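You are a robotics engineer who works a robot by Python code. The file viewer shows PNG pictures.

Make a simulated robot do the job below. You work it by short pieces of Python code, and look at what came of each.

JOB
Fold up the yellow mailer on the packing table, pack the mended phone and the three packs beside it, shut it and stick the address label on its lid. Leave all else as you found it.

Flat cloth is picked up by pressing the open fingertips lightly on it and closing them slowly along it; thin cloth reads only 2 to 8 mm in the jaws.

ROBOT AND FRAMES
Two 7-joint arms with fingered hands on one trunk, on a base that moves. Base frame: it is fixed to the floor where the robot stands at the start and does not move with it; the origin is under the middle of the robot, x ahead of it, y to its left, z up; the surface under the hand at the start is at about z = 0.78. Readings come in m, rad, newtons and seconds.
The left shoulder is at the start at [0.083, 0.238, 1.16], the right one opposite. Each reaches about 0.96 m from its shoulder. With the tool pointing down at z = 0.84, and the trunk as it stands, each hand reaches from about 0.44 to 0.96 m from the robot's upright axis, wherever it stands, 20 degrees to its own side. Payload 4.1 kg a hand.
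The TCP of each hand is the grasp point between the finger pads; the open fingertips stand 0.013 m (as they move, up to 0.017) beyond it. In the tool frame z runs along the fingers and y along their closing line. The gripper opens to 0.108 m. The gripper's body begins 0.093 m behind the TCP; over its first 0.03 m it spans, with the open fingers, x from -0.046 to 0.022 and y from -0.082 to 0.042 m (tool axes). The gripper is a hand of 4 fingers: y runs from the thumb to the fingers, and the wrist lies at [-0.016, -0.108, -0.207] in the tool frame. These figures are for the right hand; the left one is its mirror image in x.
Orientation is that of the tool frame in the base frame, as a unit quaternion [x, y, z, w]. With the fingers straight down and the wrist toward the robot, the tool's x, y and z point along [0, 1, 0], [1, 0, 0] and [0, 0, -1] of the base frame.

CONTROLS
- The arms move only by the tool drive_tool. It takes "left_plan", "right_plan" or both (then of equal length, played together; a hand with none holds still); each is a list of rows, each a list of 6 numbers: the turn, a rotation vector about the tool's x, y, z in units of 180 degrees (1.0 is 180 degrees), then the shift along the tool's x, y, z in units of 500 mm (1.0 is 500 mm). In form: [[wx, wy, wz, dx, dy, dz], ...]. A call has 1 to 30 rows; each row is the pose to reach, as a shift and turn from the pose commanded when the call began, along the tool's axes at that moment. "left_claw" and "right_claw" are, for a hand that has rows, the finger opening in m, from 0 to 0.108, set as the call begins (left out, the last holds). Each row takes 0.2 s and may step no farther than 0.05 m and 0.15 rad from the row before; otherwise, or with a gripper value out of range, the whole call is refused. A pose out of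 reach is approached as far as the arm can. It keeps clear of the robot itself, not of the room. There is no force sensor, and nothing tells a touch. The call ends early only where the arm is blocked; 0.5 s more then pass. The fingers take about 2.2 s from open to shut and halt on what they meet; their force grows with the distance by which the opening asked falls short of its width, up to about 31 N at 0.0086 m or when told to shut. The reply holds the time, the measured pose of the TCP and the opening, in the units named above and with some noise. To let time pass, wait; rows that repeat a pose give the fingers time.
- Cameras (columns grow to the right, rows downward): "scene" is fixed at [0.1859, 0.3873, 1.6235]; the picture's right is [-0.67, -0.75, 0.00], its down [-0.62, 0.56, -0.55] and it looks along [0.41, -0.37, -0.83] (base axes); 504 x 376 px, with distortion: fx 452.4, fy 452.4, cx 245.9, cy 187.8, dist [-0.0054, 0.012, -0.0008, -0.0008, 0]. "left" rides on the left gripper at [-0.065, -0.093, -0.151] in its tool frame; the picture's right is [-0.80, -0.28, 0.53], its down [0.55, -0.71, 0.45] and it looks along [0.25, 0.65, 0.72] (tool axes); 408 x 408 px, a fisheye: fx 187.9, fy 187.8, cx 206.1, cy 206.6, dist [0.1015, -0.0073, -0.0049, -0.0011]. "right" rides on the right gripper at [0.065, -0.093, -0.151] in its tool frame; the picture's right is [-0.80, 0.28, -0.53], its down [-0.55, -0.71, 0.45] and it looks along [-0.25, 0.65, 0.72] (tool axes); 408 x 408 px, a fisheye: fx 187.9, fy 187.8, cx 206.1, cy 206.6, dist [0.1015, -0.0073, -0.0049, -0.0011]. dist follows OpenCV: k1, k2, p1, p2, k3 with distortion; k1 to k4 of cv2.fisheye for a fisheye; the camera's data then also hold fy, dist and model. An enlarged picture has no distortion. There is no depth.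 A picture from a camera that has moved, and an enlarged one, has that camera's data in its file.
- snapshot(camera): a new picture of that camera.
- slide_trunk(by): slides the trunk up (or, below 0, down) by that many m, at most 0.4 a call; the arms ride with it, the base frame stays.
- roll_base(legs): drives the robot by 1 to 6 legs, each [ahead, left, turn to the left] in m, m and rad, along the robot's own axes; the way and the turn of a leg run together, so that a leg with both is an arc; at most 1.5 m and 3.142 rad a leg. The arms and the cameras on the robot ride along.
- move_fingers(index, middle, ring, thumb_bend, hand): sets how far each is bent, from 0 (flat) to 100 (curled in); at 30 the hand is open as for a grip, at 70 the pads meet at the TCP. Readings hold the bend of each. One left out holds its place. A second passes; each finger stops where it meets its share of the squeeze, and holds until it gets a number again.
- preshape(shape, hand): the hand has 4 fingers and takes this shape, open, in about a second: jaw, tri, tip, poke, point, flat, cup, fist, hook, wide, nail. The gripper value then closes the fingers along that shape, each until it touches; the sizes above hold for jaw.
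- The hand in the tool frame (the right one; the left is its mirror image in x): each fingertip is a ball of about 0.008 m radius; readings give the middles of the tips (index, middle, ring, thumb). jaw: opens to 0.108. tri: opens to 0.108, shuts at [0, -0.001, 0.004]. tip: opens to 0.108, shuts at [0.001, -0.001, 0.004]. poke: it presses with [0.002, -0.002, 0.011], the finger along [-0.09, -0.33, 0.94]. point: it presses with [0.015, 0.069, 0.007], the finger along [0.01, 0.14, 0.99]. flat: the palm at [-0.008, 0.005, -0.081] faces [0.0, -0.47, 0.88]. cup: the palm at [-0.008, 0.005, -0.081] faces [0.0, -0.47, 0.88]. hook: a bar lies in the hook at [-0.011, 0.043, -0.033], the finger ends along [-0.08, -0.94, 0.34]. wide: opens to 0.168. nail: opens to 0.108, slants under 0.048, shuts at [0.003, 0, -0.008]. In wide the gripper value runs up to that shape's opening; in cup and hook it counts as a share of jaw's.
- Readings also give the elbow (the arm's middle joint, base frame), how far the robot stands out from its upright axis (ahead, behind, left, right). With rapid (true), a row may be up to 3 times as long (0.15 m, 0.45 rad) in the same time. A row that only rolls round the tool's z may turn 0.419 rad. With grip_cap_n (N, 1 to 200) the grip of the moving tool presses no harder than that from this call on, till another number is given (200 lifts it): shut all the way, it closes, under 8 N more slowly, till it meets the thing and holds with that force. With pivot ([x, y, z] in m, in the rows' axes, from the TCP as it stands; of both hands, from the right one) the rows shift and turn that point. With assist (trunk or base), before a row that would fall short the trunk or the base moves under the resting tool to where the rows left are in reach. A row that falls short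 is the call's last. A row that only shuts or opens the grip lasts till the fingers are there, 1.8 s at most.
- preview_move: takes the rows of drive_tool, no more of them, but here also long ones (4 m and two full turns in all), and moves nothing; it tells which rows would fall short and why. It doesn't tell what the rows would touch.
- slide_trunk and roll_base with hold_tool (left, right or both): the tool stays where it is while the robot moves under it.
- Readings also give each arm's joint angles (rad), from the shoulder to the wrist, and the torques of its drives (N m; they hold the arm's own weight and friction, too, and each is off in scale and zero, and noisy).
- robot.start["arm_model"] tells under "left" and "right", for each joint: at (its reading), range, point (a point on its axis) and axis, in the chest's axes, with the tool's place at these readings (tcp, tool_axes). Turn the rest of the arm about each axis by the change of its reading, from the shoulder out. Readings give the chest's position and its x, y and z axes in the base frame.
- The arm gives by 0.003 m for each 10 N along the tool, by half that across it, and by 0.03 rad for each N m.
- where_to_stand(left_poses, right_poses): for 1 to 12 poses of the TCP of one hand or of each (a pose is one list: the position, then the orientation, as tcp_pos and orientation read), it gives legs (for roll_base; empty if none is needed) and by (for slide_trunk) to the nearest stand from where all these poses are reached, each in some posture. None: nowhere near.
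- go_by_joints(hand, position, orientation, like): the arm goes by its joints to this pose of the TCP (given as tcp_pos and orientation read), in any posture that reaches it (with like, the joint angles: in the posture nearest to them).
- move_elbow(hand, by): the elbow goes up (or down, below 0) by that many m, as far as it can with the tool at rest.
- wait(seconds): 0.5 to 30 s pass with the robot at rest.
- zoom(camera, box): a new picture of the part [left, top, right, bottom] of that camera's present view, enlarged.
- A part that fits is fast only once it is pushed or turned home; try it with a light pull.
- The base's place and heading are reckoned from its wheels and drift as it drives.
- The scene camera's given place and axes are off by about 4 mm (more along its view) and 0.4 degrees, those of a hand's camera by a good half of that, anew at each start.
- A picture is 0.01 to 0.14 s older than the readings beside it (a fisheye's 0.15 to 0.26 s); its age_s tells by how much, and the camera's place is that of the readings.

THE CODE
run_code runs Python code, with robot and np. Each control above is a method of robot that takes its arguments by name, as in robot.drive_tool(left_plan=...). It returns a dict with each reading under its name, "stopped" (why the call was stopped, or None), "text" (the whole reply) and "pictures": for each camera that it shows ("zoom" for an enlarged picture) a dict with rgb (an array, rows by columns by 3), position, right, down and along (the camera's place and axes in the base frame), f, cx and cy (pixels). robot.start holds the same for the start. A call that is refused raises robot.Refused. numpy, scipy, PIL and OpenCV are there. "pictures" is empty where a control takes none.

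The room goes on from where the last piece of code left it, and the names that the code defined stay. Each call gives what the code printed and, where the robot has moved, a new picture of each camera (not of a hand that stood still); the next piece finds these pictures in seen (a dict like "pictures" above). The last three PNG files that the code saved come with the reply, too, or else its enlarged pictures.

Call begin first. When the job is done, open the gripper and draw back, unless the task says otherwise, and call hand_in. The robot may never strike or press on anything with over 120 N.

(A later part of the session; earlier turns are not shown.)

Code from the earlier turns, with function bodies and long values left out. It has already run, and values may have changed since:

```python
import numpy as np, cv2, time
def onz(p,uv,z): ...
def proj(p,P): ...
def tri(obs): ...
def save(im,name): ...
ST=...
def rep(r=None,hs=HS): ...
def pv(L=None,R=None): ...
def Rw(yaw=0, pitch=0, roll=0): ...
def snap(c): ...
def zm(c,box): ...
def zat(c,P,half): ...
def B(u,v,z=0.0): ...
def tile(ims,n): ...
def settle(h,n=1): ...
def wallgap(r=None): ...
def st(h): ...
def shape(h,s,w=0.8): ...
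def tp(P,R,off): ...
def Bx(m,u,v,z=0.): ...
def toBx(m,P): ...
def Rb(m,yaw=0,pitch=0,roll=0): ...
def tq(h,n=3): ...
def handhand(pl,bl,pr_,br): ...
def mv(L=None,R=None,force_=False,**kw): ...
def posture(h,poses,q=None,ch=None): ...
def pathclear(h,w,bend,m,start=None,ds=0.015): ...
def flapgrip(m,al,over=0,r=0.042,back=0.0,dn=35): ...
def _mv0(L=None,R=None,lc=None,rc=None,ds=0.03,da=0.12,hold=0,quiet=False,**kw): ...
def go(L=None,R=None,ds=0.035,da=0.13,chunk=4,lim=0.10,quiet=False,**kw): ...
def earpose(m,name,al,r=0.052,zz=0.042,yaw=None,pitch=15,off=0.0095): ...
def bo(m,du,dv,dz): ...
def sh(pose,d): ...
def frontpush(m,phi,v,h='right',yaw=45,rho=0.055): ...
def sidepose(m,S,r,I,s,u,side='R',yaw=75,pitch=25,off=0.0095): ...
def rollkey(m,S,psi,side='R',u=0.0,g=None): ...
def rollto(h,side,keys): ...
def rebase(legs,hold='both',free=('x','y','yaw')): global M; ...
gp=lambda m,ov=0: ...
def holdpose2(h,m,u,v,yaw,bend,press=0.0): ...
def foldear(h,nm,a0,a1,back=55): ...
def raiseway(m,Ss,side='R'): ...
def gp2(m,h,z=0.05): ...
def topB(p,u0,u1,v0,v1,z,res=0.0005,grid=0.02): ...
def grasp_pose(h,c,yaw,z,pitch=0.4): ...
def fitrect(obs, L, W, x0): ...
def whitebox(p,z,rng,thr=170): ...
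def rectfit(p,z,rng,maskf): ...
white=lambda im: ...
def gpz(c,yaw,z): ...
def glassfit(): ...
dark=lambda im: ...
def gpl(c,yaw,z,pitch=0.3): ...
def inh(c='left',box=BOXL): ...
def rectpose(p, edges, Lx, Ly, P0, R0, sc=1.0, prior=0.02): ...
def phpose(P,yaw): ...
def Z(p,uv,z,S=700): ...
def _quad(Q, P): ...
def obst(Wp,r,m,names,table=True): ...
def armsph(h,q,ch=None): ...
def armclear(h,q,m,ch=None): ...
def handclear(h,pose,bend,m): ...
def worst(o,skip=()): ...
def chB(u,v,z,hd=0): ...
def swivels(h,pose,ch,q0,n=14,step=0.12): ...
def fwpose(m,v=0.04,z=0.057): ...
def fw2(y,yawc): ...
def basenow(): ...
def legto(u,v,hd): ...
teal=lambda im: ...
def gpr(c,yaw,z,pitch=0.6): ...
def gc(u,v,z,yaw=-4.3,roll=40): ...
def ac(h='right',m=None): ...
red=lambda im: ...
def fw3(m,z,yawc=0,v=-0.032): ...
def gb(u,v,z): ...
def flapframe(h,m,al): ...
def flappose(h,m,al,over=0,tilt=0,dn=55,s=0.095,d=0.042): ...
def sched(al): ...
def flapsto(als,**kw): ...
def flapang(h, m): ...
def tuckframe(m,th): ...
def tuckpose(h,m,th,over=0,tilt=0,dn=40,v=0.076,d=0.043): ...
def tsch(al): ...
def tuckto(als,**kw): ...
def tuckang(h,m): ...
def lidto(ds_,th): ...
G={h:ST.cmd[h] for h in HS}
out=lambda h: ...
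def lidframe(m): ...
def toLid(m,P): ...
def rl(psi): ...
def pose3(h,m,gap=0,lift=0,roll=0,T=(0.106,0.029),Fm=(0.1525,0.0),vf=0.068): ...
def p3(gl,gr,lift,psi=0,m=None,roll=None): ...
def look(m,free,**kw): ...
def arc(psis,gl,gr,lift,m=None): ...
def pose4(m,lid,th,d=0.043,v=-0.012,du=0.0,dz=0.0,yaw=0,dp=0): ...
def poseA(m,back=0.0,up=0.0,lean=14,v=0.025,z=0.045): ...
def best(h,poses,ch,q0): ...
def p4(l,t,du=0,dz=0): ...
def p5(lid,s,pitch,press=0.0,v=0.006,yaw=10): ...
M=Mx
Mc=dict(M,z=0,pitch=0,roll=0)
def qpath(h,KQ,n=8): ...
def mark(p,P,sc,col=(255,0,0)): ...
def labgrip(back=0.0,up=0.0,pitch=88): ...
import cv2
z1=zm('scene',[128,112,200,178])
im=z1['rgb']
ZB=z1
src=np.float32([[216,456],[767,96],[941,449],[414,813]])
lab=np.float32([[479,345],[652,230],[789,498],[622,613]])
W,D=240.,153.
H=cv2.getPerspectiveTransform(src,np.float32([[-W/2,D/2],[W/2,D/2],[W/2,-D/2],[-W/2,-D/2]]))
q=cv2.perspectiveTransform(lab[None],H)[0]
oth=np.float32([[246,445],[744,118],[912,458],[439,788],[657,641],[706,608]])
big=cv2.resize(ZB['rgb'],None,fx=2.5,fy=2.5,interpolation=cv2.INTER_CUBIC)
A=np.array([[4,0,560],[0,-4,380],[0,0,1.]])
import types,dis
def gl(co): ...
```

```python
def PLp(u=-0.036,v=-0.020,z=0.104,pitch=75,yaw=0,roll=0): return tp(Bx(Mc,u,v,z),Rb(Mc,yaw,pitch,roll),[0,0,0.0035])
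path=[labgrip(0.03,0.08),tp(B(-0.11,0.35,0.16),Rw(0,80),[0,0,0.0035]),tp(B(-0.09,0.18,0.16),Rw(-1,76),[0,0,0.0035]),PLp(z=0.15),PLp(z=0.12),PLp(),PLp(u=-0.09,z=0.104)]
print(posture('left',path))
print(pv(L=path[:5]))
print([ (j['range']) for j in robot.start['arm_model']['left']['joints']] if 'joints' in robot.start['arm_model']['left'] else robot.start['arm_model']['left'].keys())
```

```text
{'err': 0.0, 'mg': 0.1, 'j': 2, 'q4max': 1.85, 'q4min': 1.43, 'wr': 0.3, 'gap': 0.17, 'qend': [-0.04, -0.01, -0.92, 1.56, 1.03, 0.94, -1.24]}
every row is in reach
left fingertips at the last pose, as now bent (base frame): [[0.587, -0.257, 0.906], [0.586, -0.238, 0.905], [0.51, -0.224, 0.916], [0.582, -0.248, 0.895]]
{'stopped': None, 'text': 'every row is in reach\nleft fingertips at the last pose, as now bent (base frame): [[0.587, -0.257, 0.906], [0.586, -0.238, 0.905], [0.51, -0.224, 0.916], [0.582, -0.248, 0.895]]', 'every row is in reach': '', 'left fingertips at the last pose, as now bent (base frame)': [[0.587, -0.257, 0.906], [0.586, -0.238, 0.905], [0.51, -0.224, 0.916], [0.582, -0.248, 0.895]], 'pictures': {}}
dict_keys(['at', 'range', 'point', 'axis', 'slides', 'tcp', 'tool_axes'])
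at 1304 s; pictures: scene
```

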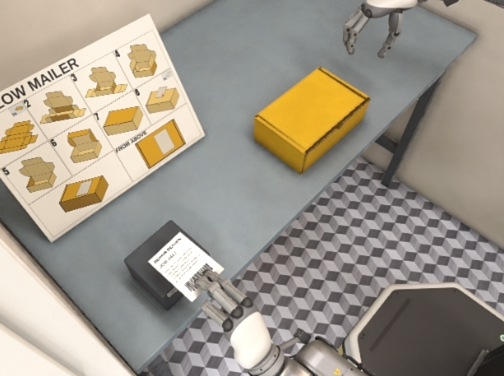

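```python
r=robot.wait(seconds=0.5)
print([k for k in r.keys()])
st('right')
go(L=path[:3],ds=0.025,chunk=5)
st('left'); rep()
```

```text
['stopped', 'text', 'time_s', 'left_tcp_pos', 'left_orientation', 'left_opening', 'left_shape', 'left_bend', 'left_fingertips', 'left_joint angles', 'left_joint torques', 'left_elbow', 'right_tcp_pos', 'right_orientation', 'right_opening', 'right_shape', 'right_bend', 'right_fingertips', 'right_joint angles', 'right_joint torques', 'right_elbow', 'trunk travel left (down, up)', 'robot x, y, heading', 'stands out', 'chest position', 'chest axes', 'pictures']
right tcpB [ -10.3 -141.8  147.8] err [ 0.8 -0.3  0.4] ang 0.1 tips [[11.0, -109.1, 151.9], [23.9, -122.5, 148.3], [36.3, -136.4, 148.0], [-35.9, -168.5, 136.8]] bend [48.0, 48.0, 48.0, 48.0] op 0.0603
left p [ 0.5121 -0.0831  0.9414] err_mm [-2.1 -0.6  0.6] ang 0.3 open 0.0001 q [-0.36 -0.1  -0.45  1.87  0.35  0.46 -0.62] elb [-0.05 -0.06  0.95]
wallgap {'left': 0.357, 'right': 0.127}
left tcpB [-95.5 179.6 161.4] err [-2.1 -0.4  0.6] ang 0.3 tips [[-90.5, 169.9, 166.1], [-90.0, 188.2, 164.1], [-164.1, 208.4, 173.7], [-94.6, 178.6, 154.3]] bend [70.0, 71.0, 100.0, 71.0] op 0.0001
left p [ 0.5121 -0.0831  0.9414] err_mm [-2.1 -0.6  0.6] ang 0.3 open 0.0001 q [-0.36 -0.1  -0.45  1.87  0.35  0.46 -0.62] elb [-0.05 -0.06  0.95]
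right p [ 0.6233 -0.3962  0.9277] err_mm [-0.4 -0.3  0.3] ang 0.0 open 0.0603 q [ 0.33  0.68 -0.33  1.89  1.13 -1.1  -0.08] elb [ 0.27 -0.68  1.04]
at 1310 s; pictures: scene, left
```

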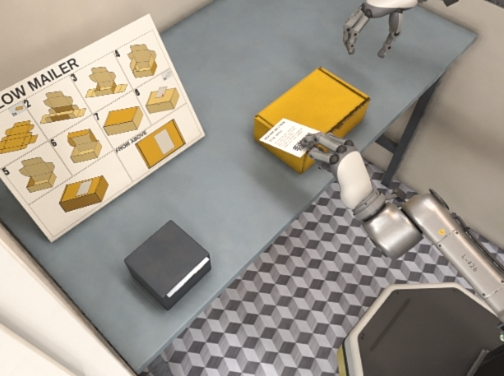

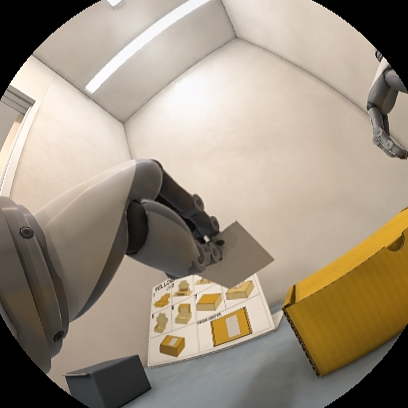

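```python
print(np.round(robot.start['arm_model']['left']['range'],2).tolist())
pp=[PLp(z=0.15),PLp(z=0.12),PLp(),PLp(u=-0.09,z=0.104),PLp(u=-0.12,z=0.11)]
print(posture('left',pp))
print(pv(L=pp)['text'])
print(r['chest position'], r['left_elbow'])
```

```text
[[-1.15, 2.97], [-0.4, 2.57], [-2.57, 2.57], [0.03, 2.51], [-2.86, 2.86], [-2.01, 2.01], [-3.0, 3.0]]
{'err': 0.0, 'mg': 0.1, 'j': 2, 'q4max': 1.64, 'q4min': 1.42, 'wr': 0.27, 'gap': 0.31, 'qend': [-0.05, 0.06, -1.01, 1.64, 1.1, 1.01, -1.31]}
every row is in reach
left fingertips at the last pose, as now bent (base frame): [[0.503, -0.261, 0.897], [0.502, -0.242, 0.896], [0.426, -0.228, 0.906], [0.499, -0.252, 0.886]]
every row is in reach
left fingertips at the last pose, as now bent (base frame): [[0.503, -0.261, 0.897], [0.502, -0.242, 0.896], [0.426, -0.228, 0.906], [0.499, -0.252, 0.886]]
[0.004, -0.2445, 1.3138] [-0.06, 0.1265, 0.9709]
at 1310 s; pictures: scene
```

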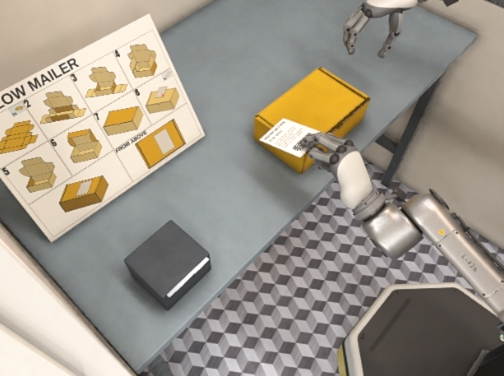

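```python
go(L=[PLp(z=0.155,v=0.06),PLp(z=0.15)],ds=0.02,chunk=4)
st('left'); rep()
zs=zat('scene',Bx(Mc,0.0,0,0.08),62)
zr=snap('right')
save(tile([zs['rgb'],zr['rgb']],2),'a.png')
```

```text
left p [ 0.5823 -0.2475  0.93  ] err_mm [-0.4 -1.4 -0.9] ang 0.1 open 0.0001 q [ 0.01 -0.06 -0.8   1.64  1.1   0.78 -1.33] elb [ 0.08 -0.04  0.93]
wallgap {'left': 0.347, 'right': 0.127}
left tcpB [-39.6   9.8 150. ] err [-0.6 -1.3 -0.9] ang 0.1 tips [[-34.6, 0.1, 154.7], [-34.0, 18.4, 152.6], [-107.8, 39.2, 163.3], [-38.9, 8.8, 142.9]] bend [70.0, 71.0, 100.0, 71.0] op 0.0001
left p [ 0.5823 -0.2475  0.93  ] err_mm [-0.4 -1.4 -0.9] ang 0.1 open 0.0001 q [ 0.01 -0.06 -0.8   1.64  1.1   0.78 -1.33] elb [ 0.08 -0.04  0.93]
right p [ 0.6231 -0.3964  0.9279] err_mm [-0.6 -0.5  0.5] ang 0.0 open 0.0603 q [ 0.33  0.68 -0.33  1.89  1.13 -1.1  -0.08] elb [ 0.26 -0.68  1.04]
at 1314 s; pictures: scene, left, a.png
```

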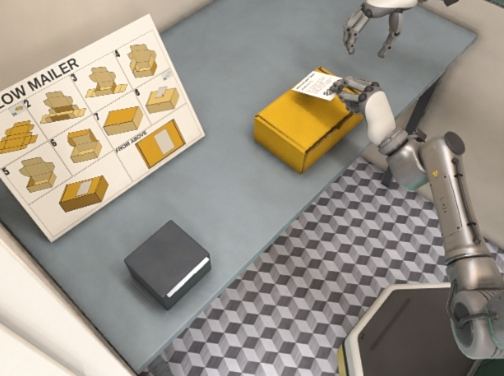

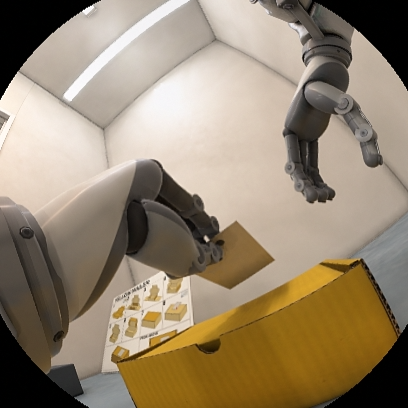

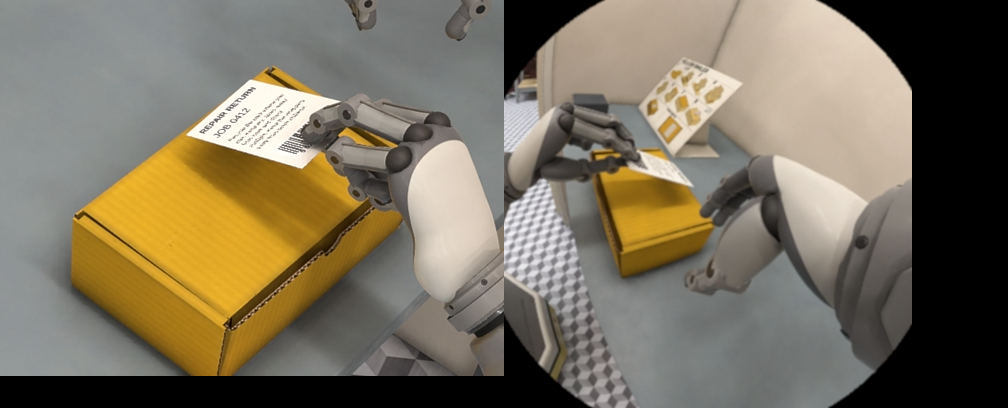

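```python
Pc=Bx(Mc,0.005,-0.02,0.135)
zs=zat('scene',Bx(Mc,0.0,0,0.085),64)
zr=zat('right',Bx(Mc,0.0,-0.03,0.10),62)
zl=zat('left',Bx(Mc,0.0,-0.02,0.135),50)
def up(p,s): return cv2.resize(p['rgb'],None,fx=s,fy=s,interpolation=cv2.INTER_CUBIC)
save(up(zs,2.5),'a.png'); save(up(zr,2.5),'b.png'); save(up(zl,2.5),'c.png')
```

```text
at 1314 s; pictures: a.png, b.png, c.png
```

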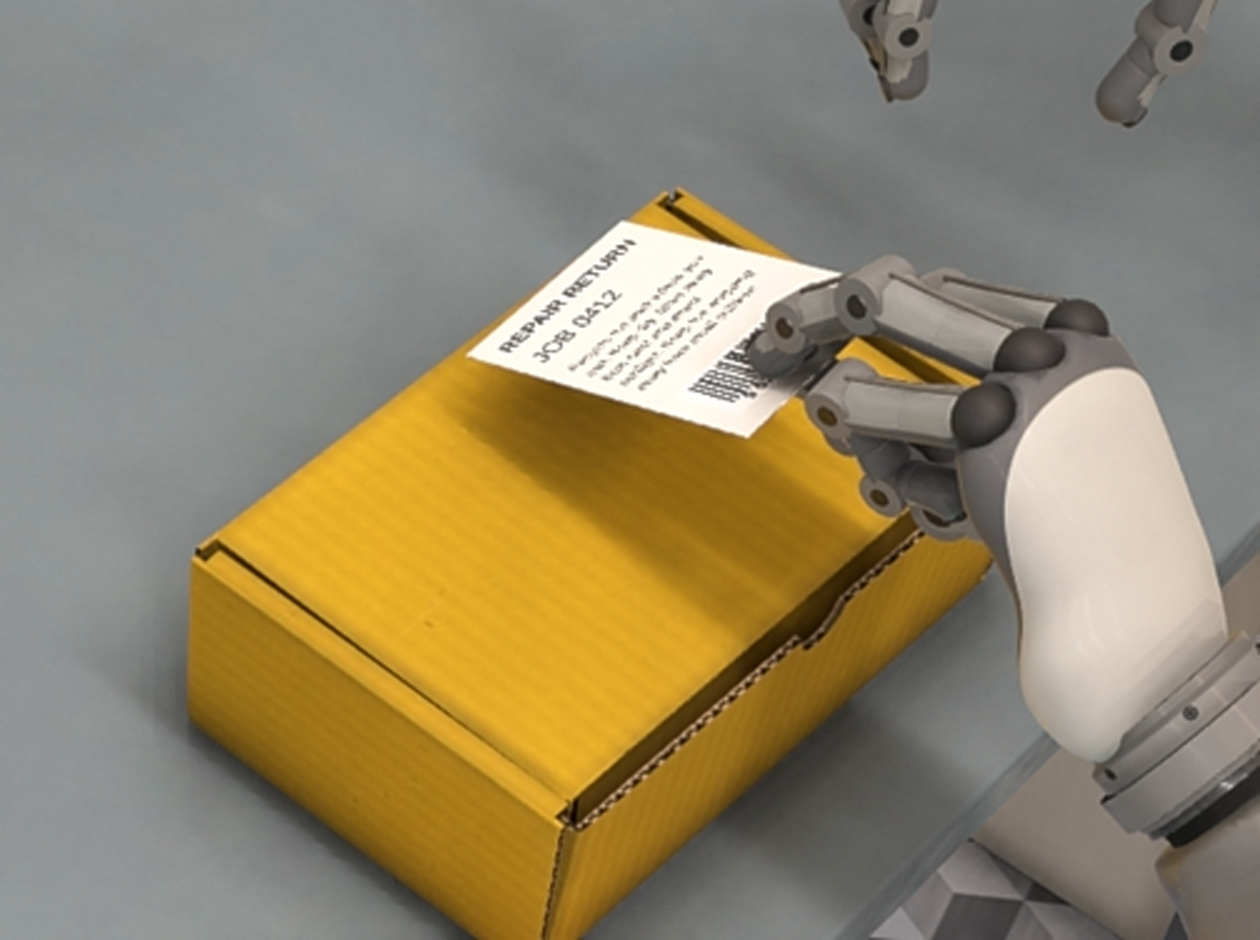

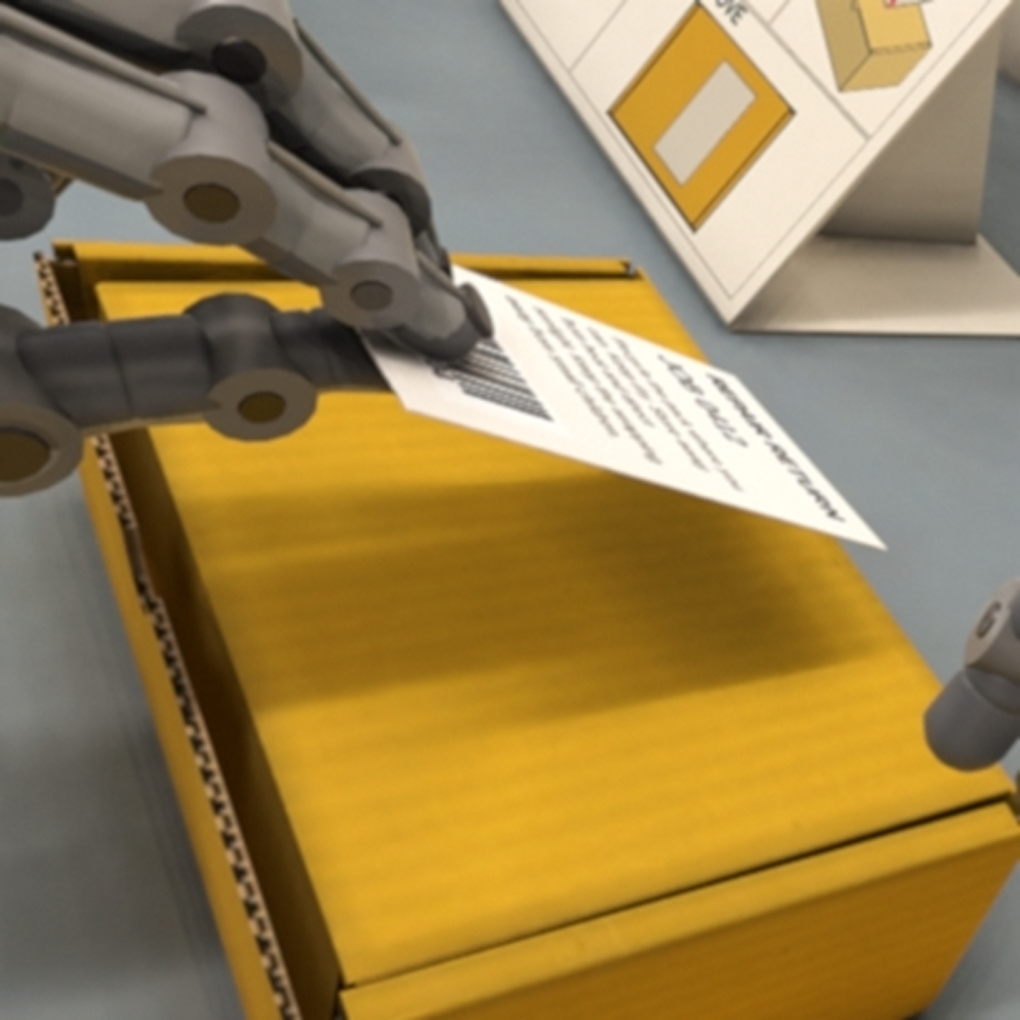

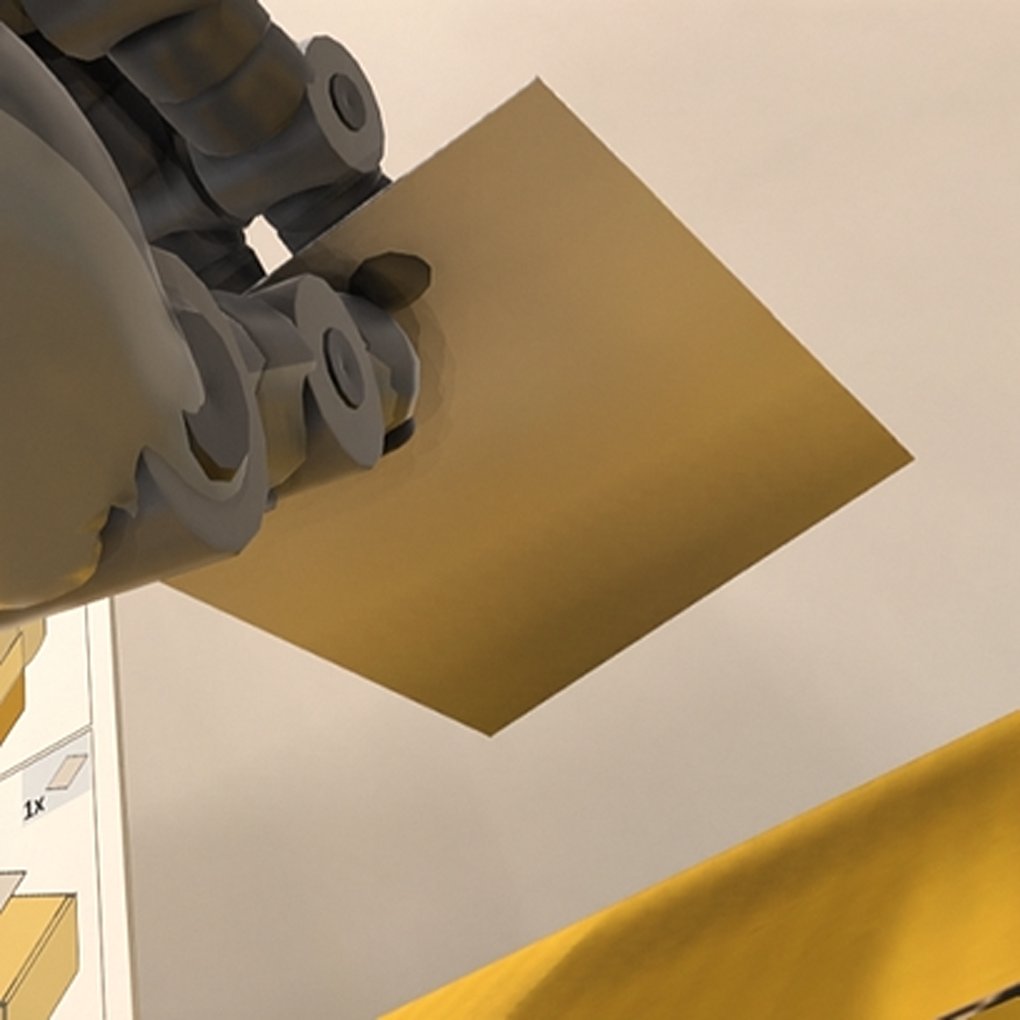

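```python
from scipy.optimize import least_squares
from scipy.spatial.transform import Rotation as Rot_
def px(p,s=2.5): return ((p[0]+0.5)/s-0.5,(p[1]+0.5)/s-0.5)
def T3(*obs):
    o=tri([(p,px(uv)) for p,uv in obs])
    return o
o=T3((zs,(467,355)),(zr,(728,371)),(zl,(490,737))); print(o)
def tb(o):
    P=o[0] if isinstance(o,tuple) else o
    return (np.array(toBx(Mc,P))*1000).round(1), (o[1] if isinstance(o,tuple) else None)
print('FL',tb(o))
print('FR',tb(T3((zs,(622,221)),(zr,(886,549)),(zl,(914,458)))))
print('NR',tb(T3((zr,(408,409)),(zl,(539,77)))))
print('lid front-left',tb(T3((zs,(573,797)),(zr,(96,283)))))
print('lid rear-right',tb(T3((zs,(664,202)),(zr,(1008,791)))))
print('wall L outer front',tb(T3((zs,(561,824)),(zr,(55,241)))))
print('wall L outer rear',tb(T3((zs,(192,553)),(zr,(628,259)))))
for nm,p,uv,z in [('lidFR',zr,(347,985),0.074),('lidFL',zr,(96,283),0.074),('lidRR',zr,(1008,791),0.078),('s lidFL',zs,(573,797),0.074),('s lidRL',zs,(217,541),0.078),('s lidRR',zs,(664,202),0.078)]:
    print(nm,(np.array(toBx(Mc,onz(p,px(uv),0.78+z)))*1000).round(1))
```

```text
(array([ 0.6761, -0.2048,  0.8888]), [0.0011, 0.0012, 0.0004])
FL (array([ 56.1,  16.2, 108.8]), [0.0011, 0.0012, 0.0004])
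FR (array([ 57.8, -59.5, 114.8]), [0.0019, 0.0018, 0.0005])
NR (array([-45.8, -57.7, 157.2]), [0.0006, 0.0006])
lid front-left (array([-66.8, 104.7,  75.2]), [0.0003, 0.0003])
lid rear-right (array([  75.1, -109.4,   80.9]), [0.0022, 0.0022])
wall L outer front (array([-72.7, 117.4,  78.8]), [0.0001, 0.0001])
wall L outer rear (array([ 76.2, 117.3,  80.1]), [0.0, 0.0])
lidFR [[ -64.5 -107.9   74. ]]
lidFL [[-66.3 106.7  74. ]]
lidRR [[  80.6 -107.    78. ]]
s lidFL [[-66.6 103.9  74. ]]
s lidRL [[ 75.5 106.8  78. ]]
s lidRR [[  74.4 -110.6   78. ]]
at 1314 s; pictures: none, as the robot has not moved
```

```python
LL,LW=0.114,0.076
LC_={'FL':np.array([LL/2,LW/2,0]),'FR':np.array([LL/2,-LW/2,0]),'NL':np.array([-LL/2,LW/2,0]),'NR':np.array([-LL/2,-LW/2,0])}
RB_=np.array([Bx(Mc,1,0,0)-Bx(Mc,0,0,0),Bx(Mc,0,1,0)-Bx(Mc,0,0,0),Bx(Mc,0,0,1)-Bx(Mc,0,0,0)]).T
def labpose(x): return Bx(Mc,*x[:3]), RB_@Rot_.from_euler('ZYX',x[3:6],degrees=True).as_matrix()
def fitlab(obs,x0):
    def res(x):
        P,Rl=labpose(x); o=[]
        for p,k,uv in obs:
            X_=P+Rl@LC_[k]
            e=np.ravel(proj(p,X_))[:2]-np.array(px(uv))
            o+=list(e/p['f']*np.linalg.norm(X_-np.array(p['position']))*1000)
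        return np.array(o)
    s=least_squares(res,x0,x_scale=[1e-3]*3+[1]*3)
    return s.x,s.fun
obs=[(zs,'FL',(467,355)),(zs,'FR',(622,221)),(zs,'NL',(749,437)),(zr,'NR',(408,409)),(zr,'FR',(886,549)),(zr,'FL',(728,371)),(zl,'NR',(539,77)),(zl,'FR',(914,458)),(zl,'FL',(490,737))]
x0=[0,-0.02,0.135,0,22,0]
for nm,ob in [('all',obs),('scene+left',obs[:3]+obs[6:]),('right+left',obs[3:]),('scene+right',obs[:6])]:
    x,e=fitlab(ob,x0); print(nm,(x[:3]*1000).round(1),x[3:].round(1),e.round(1))
xl,_=fitlab(obs,x0)
print(type(G), list(G.keys()) if hasattr(G,'keys') else G)
print(list(ST.keys()) if hasattr(ST,'keys') else type(ST))
```

```text
all [  4.7 -20.7 132.5] [-0.7 21.6 -5.6] [-1.2 -0.8 -1.6 -2.2  0.6 -1.5 -2.2 -0.1 -1.2  0.1 -0.4  1.3  0.4  0.1  0.3  0.3 -0.2  0.8]
scene+left [  3.1 -20.3 132.3] [-1.3 21.4 -5.2] [-0.3 -0.4  0.2 -1.   0.9 -0.4 -0.8  0.7  0.5  0.5 -0.4  0.7]
right+left [  5.9 -20.6 133. ] [-0.4 21.7 -5.2] [-0.4 -0.5 -0.2 -0.4  0.6  0.5  0.8 -0.1 -0.   0.2 -0.4  0. ]
scene+right [  4.8 -20.7 132.1] [-0.6 21.7 -5.5] [-1.3 -0.4 -1.9 -1.9  0.6 -1.4 -1.9  0.2 -1.3  0.4 -0.6  1.6]
<class 'dict'> ['left', 'right']
<class 'G'>
at 1314 s; pictures: none, as the robot has not moved
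```

```python
print(G['left'], G['right'])
r=robot.wait(seconds=0.5)
Pm=np.array(r['left_tcp_pos']); Rm=Rot_.from_quat(r['left_orientation']).as_matrix()
Pl,Rl=labpose(xl)
LT=(Rm.T@(Pl-Pm), Rm.T@Rl)
print(LT[0].round(4)); print(LT[1].round(3))
def labat(uf,vf,zf,al,yaw=0,roll=0):
    Rl=RB_@Rot_.from_euler('ZYX',[yaw,al,roll],degrees=True).as_matrix()
    Pl=Bx(Mc,uf,vf,zf)-Rl@np.array([LL/2,0,0])
    Rt=Rl@LT[1].T
    return (Pl-Rt@LT[0],Rt)
for al in (22,19,16):
    p=labat(0.0605,-0.021,0.078,al)
    print(al,(np.array(toBx(Mc,p[0]))*1000).round(1), (RB_.T@p[1]).round(2).tolist(), handclear('left',p,[70,71,100,71],dict(M,lid=97)))
print(posture('left',[labat(0.0605,-0.021,z,19) for z in (0.105,0.09,0.078)]))
```

```text
(array([ 0.6557, -0.1457,  1.0263]), array([[ 0.565 ,  0.5607,  0.6053],
       [ 0.7322, -0.0026, -0.681 ],
       [-0.3803,  0.828 , -0.412 ]])) (array([ 0.6657, -0.3031,  1.0262]), array([[-0.6532,  0.5559,  0.5142],
       [ 0.6543,  0.0725,  0.7528],
       [ 0.3811,  0.8281, -0.4111]]))
[ 0.001  -0.0056  0.0472]
[[-0.01   0.996  0.094]
 [-0.115 -0.094  0.989]
 [ 0.993 -0.001  0.116]]
22 [-36.4 -22.4 117.2] [[0.03, 0.26, 0.96], [1.0, -0.09, -0.0], [0.09, 0.96, -0.26]] {'board': (294, 'mT'), 'strut': (399, 'mT'), 'back': (573, 'iT'), 'rwall': (539, 'cam'), 'lwall': (585, 'fore'), 'disp': (378, 'fore'), 'table': (77, 'fore'), 'box': (17, 'tM')}
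19 [-38.4 -22.4 112.1] [[0.02, 0.21, 0.98], [1.0, -0.09, -0.0], [0.09, 0.97, -0.21]] {'board': (294, 'mT'), 'strut': (400, 'mT'), 'back': (575, 'iT'), 'rwall': (539, 'cam'), 'lwall': (585, 'fore'), 'disp': (377, 'fore'), 'table': (66, 'fore'), 'box': (10, 'tM')}
16 [-40.  -22.4 106.8] [[0.02, 0.16, 0.99], [1.0, -0.09, -0.0], [0.09, 0.98, -0.16]] {'board': (293, 'mT'), 'strut': (401, 'mT'), 'back': (577, 'iT'), 'rwall': (539, 'cam'), 'lwall': (585, 'fore'), 'disp': (377, 'fore'), 'table': (56, 'fore'), 'box': (3, 'tM')}
{'err': 0.0, 'mg': 0.45, 'j': 2, 'q4max': 1.57, 'q4min': 1.47, 'wr': 0.36, 'gap': 0.31, 'qend': [0.18, 0.06, -0.99, 1.47, 1.2, 1.02, -1.3]}
at 1315 s; pictures: scene
```

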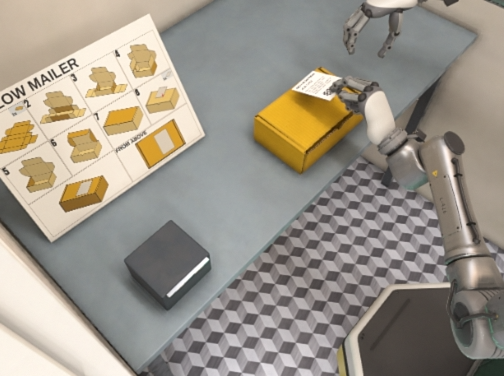

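```python
PLf=labat(0.0605,-0.021,0.078,20)
PK=np.array([0.0027,0.0006,0.0035])
for yaw,pitch,roll in [(40,10,15),(55,10,10),(55,25,10),(70,20,0),(70,30,10),(80,30,0),(60,30,-10),(60,35,20),(45,25,-15)]:
    Rr=Rb(Mc,yaw,pitch,roll)
    pr=tp(Bx(Mc,0.052,-0.021,0.089),Rr,PK)
    ph=tp(Bx(Mc,0.052,-0.05,0.14),Rr,PK)
    print((yaw,pitch,roll),handhand(PLf,[70,71,100,71],pr,[70,100,100,70]),posture('right',[ph,pr]))
```

```text
(40, 10, 15) ('iT', 'tB', 51) {'err': 0.0, 'mg': 0.78, 'j': 2, 'q4max': 1.68, 'q4min': 1.56, 'wr': 0.63, 'gap': 0.21, 'qend': [0.52, 0.38, -0.55, 1.56, 0.85, -0.96, 0.02]}
(55, 10, 10) ('iT', 'tB', 57) {'err': 0.0, 'mg': 0.81, 'j': 2, 'q4max': 1.61, 'q4min': 1.49, 'wr': 0.66, 'gap': 0.21, 'qend': [0.6, 0.41, -0.58, 1.49, 1.06, -1.0, -0.28]}
(55, 25, 10) ('iT', 'tB', 53) {'err': 0.0001, 'mg': 0.81, 'j': 2, 'q4max': 1.64, 'q4min': 1.52, 'wr': 0.65, 'gap': 0.2, 'qend': [0.48, 0.41, -0.47, 1.52, 1.23, -0.83, -0.55]}
(70, 20, 0) ('iT', 'tB', 56) {'err': 0.0001, 'mg': 0.84, 'j': 2, 'q4max': 1.61, 'q4min': 1.49, 'wr': 0.66, 'gap': 0.19, 'qend': [0.57, 0.44, -0.55, 1.49, 1.26, -0.91, -0.72]}
(70, 30, 10) ('iT', 'tM', 65) {'err': 0.0001, 'mg': 0.8, 'j': 2, 'q4max': 1.41, 'q4min': 1.27, 'wr': 0.7, 'gap': 0.21, 'qend': [0.6, 0.4, -0.41, 1.27, 1.63, -1.03, -1.02]}
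(80, 30, 0) ('mT', 'iM', 64) {'err': 0.0001, 'mg': 0.81, 'j': 2, 'q4max': 1.42, 'q4min': 1.29, 'wr': 0.69, 'gap': 0.2, 'qend': [0.6, 0.41, -0.43, 1.29, 1.63, -1.03, -1.17]}
(60, 30, -10) ('iT', 'tB', 35) {'err': 0.0001, 'mg': 0.73, 'j': 4, 'q4max': 1.78, 'q4min': 1.66, 'wr': 0.59, 'gap': 0.2, 'qend': [0.36, 0.39, -0.54, 1.66, 0.87, -0.6, -0.53]}
(60, 35, 20) ('iT', 'tM', 65) {'err': 0.0001, 'mg': 0.77, 'j': 2, 'q4max': 1.36, 'q4min': 1.21, 'wr': 0.69, 'gap': 0.21, 'qend': [0.56, 0.37, -0.33, 1.21, 1.72, -1.03, -1.02]}
(45, 25, -15) ('palm', 'cam', -11) {'err': 0.0, 'mg': 0.62, 'j': 2, 'q4max': 1.82, 'q4min': 1.67, 'wr': 0.53, 'gap': 0.25, 'qend': [0.28, 0.22, -0.55, 1.67, 0.14, -0.68, -0.04]}
at 1315 s; pictures: none, as the robot has not moved
```

```python
mv(L=[labat(0.0605,-0.021,0.105,20),labat(0.0605,-0.021,0.092,20)],ds=0.008,da=0.05)
shape('right','poke')
RP=Rb(Mc,60,18,10)
def pk(u,v,z,R=None): return tp(Bx(Mc,u,v,z),RP if R is None else R,PK)
go(R=[pk(0.03,-0.13,0.15),pk(0.055,-0.09,0.135)],ds=0.02,da=0.08)
st('left'); st('right'); print(wallgap())
zs=zat('scene',Bx(Mc,0.0,0,0.085),64)
zr=zat('right',Bx(Mc,0.0,-0.02,0.09),70)
zl=zat('left',Bx(Mc,0.0,-0.02,0.11),60)
save(up(zs,2.5),'a.png'); save(up(zr,2.5),'b.png'); save(up(zl,2.5),'c.png')
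```

```text
left p [ 0.5851 -0.2486  0.9108] err_mm [ 0.6 -0.2  3. ] ang 0.5 open 0.0001 q [ 0.07  0.   -0.87  1.56  1.1   0.86 -1.32] elb [ 0.1  -0.02  0.94]
right p [ 0.6834 -0.3129  0.9171] err_mm [ 0.4  0.8 -0.5] ang 0.3 open 0.0 q [ 0.55  0.55 -0.42  1.57  1.34 -1.05 -0.53] elb [ 0.34 -0.62  1.05]
wallgap {'left': 0.327, 'right': 0.185}
left tcpB [-37.1   8.  129.9] err [ 0.4 -0.7  2.1] ang 0.2 tips [[-32.9, -2.6, 132.8], [-31.3, 16.1, 133.5], [-104.8, 38.0, 143.7], [-36.2, 7.8, 123.0]] bend [70.0, 71.0, 100.0, 71.0] op 0.0001
right tcpB [ 55.5 -64.  137.1] err [ 0.4  0.7 -0.5] ang 0.3 tips [[53.7, -62.2, 134.8], [61.5, -90.4, 182.2], [74.5, -103.6, 184.8], [48.1, -79.5, 179.1]] bend [71.0, 93.0, 95.0, 100.0] op 0.0
{'left': 0.327, 'right': 0.185}
at 1322 s; pictures: scene, right, left, a.png, b.png, c.png
```

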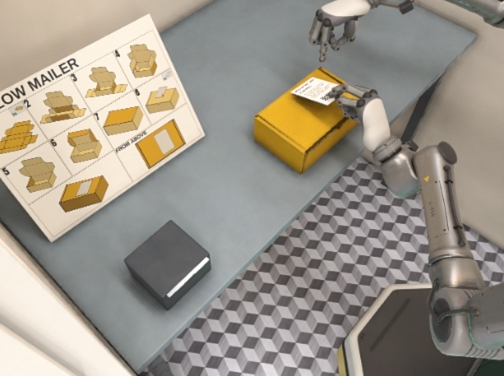

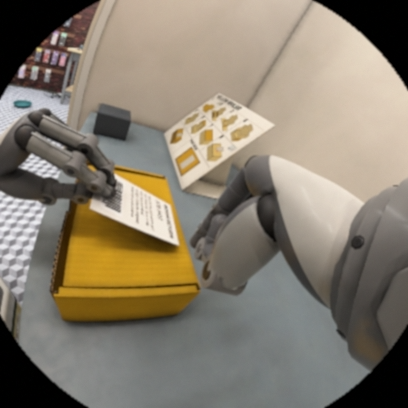

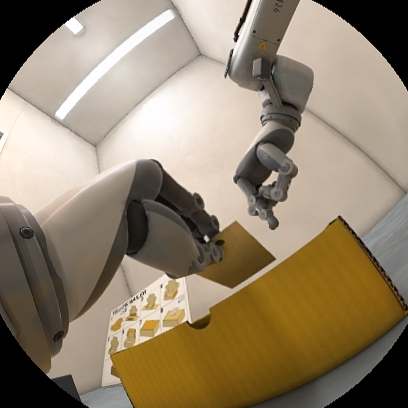

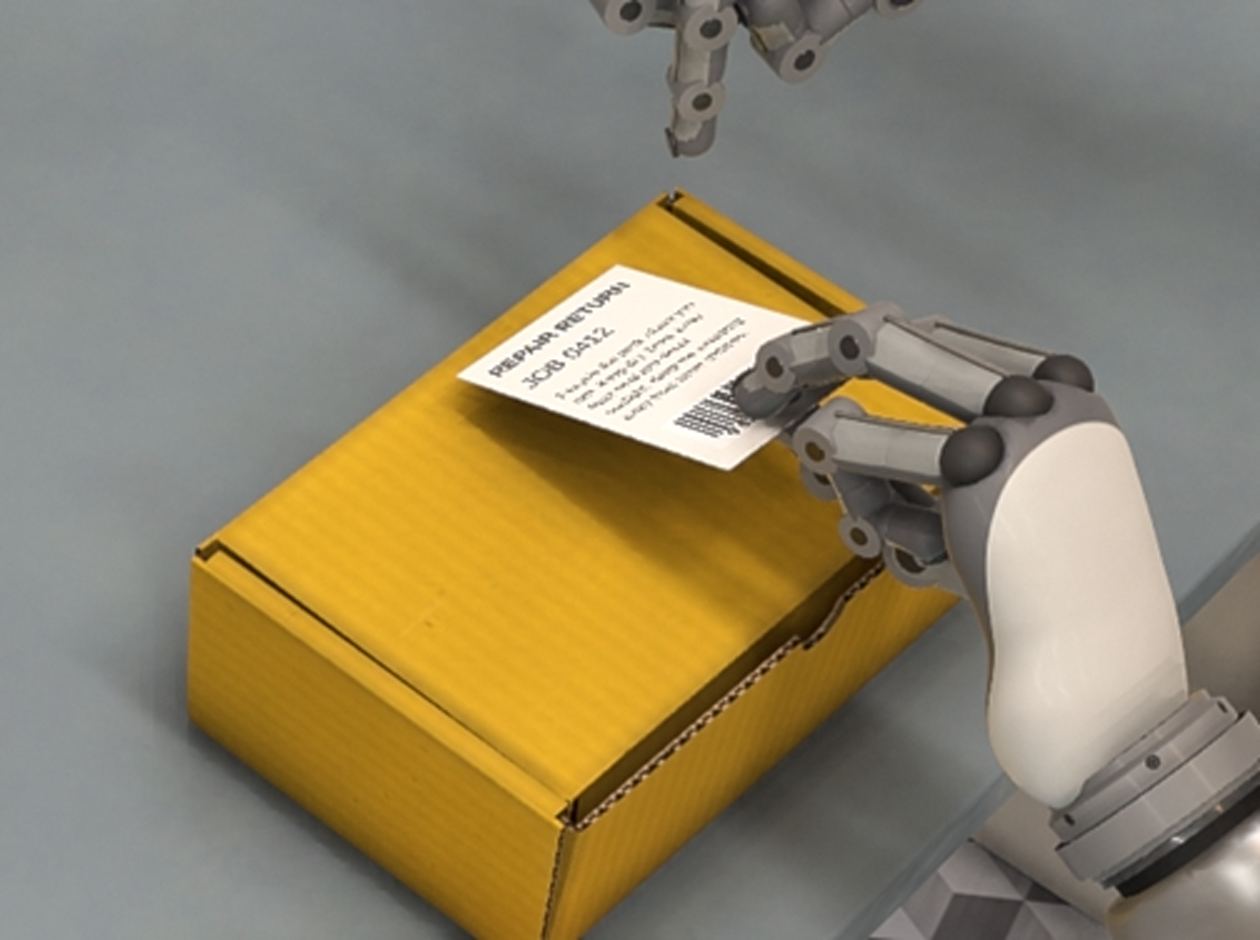

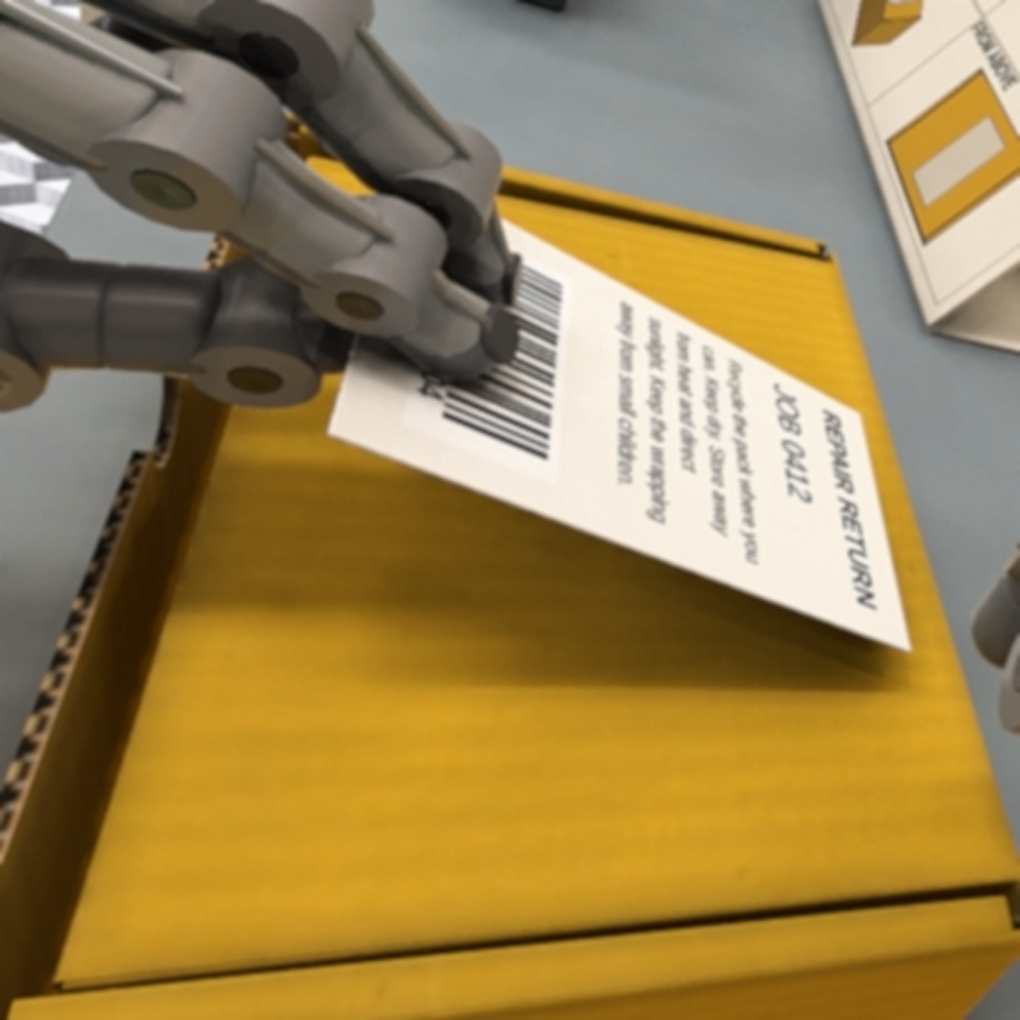

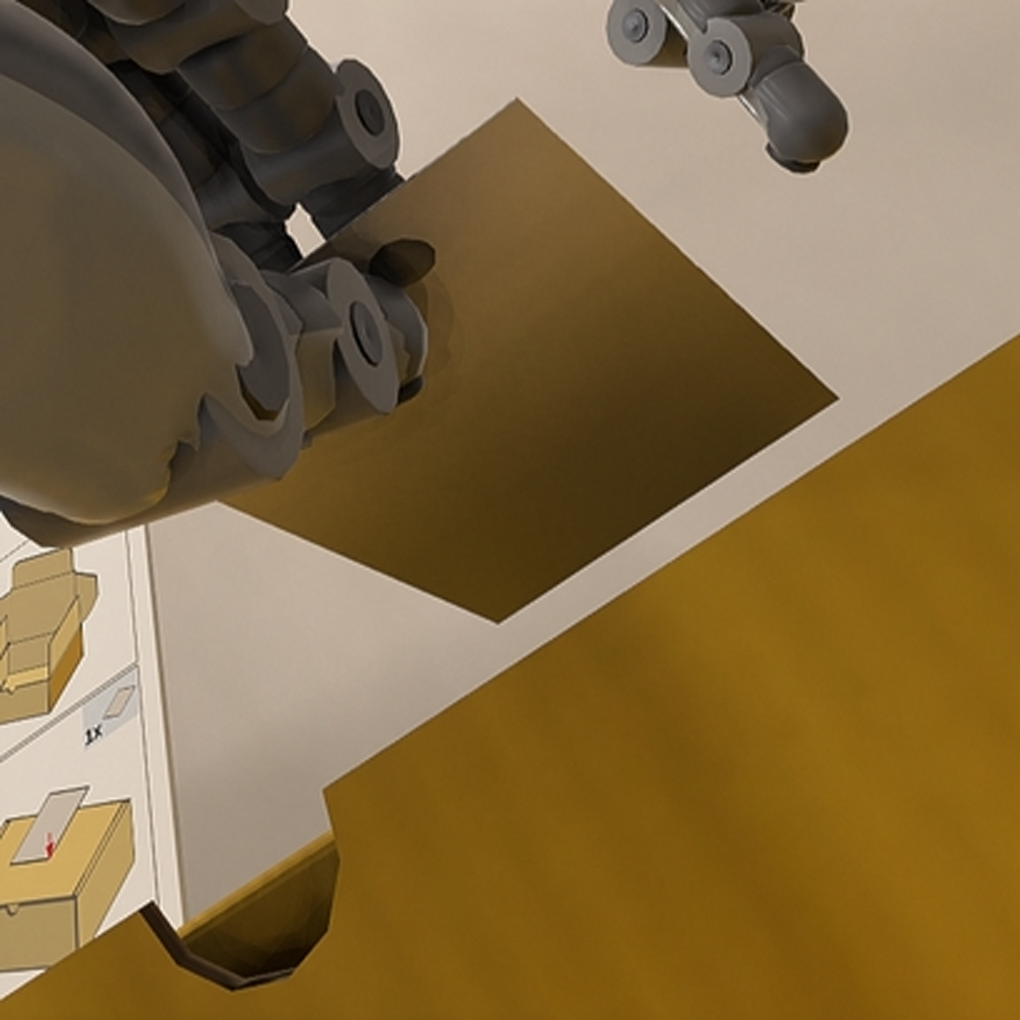

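```python
obs=[(zs,'FL',(457,377)),(zs,'FR',(616,265)),(zs,'NL',(728,470)),(zr,'NR',(328,433)),(zr,'FR',(911,651)),(zr,'FL',(859,415)),(zl,'NR',(517,98)),(zl,'FR',(839,398)),(zl,'FL',(498,624))]
for nm,ob in [('all',obs),('scene+left',obs[:3]+obs[6:]),('right+left',obs[3:]),('scene+right',obs[:6])]:
    x,e=fitlab(ob,x0); P_,R_=labpose(x)
    print(nm,(x[:3]*1000).round(1),x[3:].round(1),'far',(np.array(toBx(Mc,P_+R_@np.array([LL/2,0,0])))*1000).round(1),e.round(1))
print('FL',tb(T3((zs,(457,377)),(zr,(859,415)))))
print('FR',tb(T3((zs,(616,265)),(zr,(911,651)))))
print('lid front-left',tb(T3((zs,(573,797)),(zr,(308,157)))))
print('lid rear-left',tb(T3((zs,(215,541)),(zr,(830,259)))))
print('lid rear-right',tb(T3((zs,(664,202)),(zr,(1016,884)))))
for nm,p,uv,z in [('lidFR',zr,(58,986),0.075),('lidFL',zr,(308,157),0.075),('lidRR',zr,(1016,884),0.079),('lidRL',zr,(830,259),0.079)]:
    print(nm,(np.array(toBx(Mc,onz(p,px(uv),0.78+z)))*1000).round(1))
```

```text
all [  7.9 -22.7 112.9] [-2.2 20.4 -0.4] far [ 61.3 -24.7  93.1] [-1.8 -1.1 -1.3 -2.3  0.2 -1.5 -2.   0.9 -0.5  1.7 -0.9  1.2 -1.5  0.  -0.8  0.2 -0.9  1.5]
scene+left [  6.5 -23.3 112. ] [-2.5 19.9  0.2] far [ 60.  -25.6  92.6] [-0.5 -0.9  0.4 -1.2  1.2 -0.3 -0.9  0.8  0.5  0.6 -0.4  1.2]
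right+left [  9.  -22.9 113.7] [-2.  20.6  0.1] far [ 62.4 -24.7  93.7] [-0.2  0.8  0.6  1.6  0.4  0.7 -1.2 -0.4 -0.9  0.1 -1.1  0.3]
scene+right [  7.7 -21.9 113.1] [-2.1 20.6 -0.8] far [ 61.  -23.9  93.1] [-2.1 -0.2 -1.8 -1.9 -0.1 -1.1 -1.8 -0.3 -0.8  0.9 -1.5  0.8]
FL (array([61.7, 13.2, 93.8]), [0.0015, 0.0015])
FR (array([ 58.8, -61.7,  93.8]), [0.0017, 0.0017])
lid front-left (array([-66.5, 105.2,  75.8]), [0.0009, 0.0009])
lid rear-left (array([ 75.5, 108.5,  80.4]), [0.0009, 0.0009])
lid rear-right (array([  74.6, -107.9,   82.1]), [0.0023, 0.0023])
lidFR [[ -64. -106.   75.]]
lidFL [[-65.8 107.   75. ]]
lidRR [[  79.4 -105.9   79. ]]
lidRL [[ 77.4 111.5  79. ]]
at 1322 s; pictures: none, as the robot has not moved
```

```python
xl,_=fitlab(obs,x0); xl[1]+=0.0004
r=robot.wait(seconds=0.5)
Pm=np.array(r['left_tcp_pos']); Rm=Rot_.from_quat(r['left_orientation']).as_matrix()
Pl,Rl=labpose(xl); LT=(Rm.T@(Pl-Pm), Rm.T@Rl)
mv(L=[labat(0.0605,-0.020,0.090,20),labat(0.0605,-0.020,0.084,20)],ds=0.004,da=0.03)
settle('left')
st('left')
zs=zat('scene',Bx(Mc,0.0,0,0.085),64)
zr=zat('right',Bx(Mc,0.0,-0.02,0.09),70)
save(up(zs,2.5),'a.png'); save(up(zr,2.5),'b.png')
```

```text
left p [ 0.5828 -0.2508  0.9016] err_mm [-1.  -2.2  1.4] ang 0.3 open 0.0001 q [ 0.08 -0.02 -0.88  1.51  1.07  0.9  -1.32] elb [ 0.1  -0.03  0.94]
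left tcpB [-39.2   7.9 120. ] err [-1.  -0.8 -0.2] ang 0.3 tips [[-34.0, -1.3, 124.2], [-34.6, 18.7, 123.8], [-107.9, 35.7, 133.7], [-37.1, 7.1, 112.7]] bend [70.0, 71.0, 100.0, 70.0] op 0.0001
at 1325 s; pictures: scene, left, a.png, b.png
```

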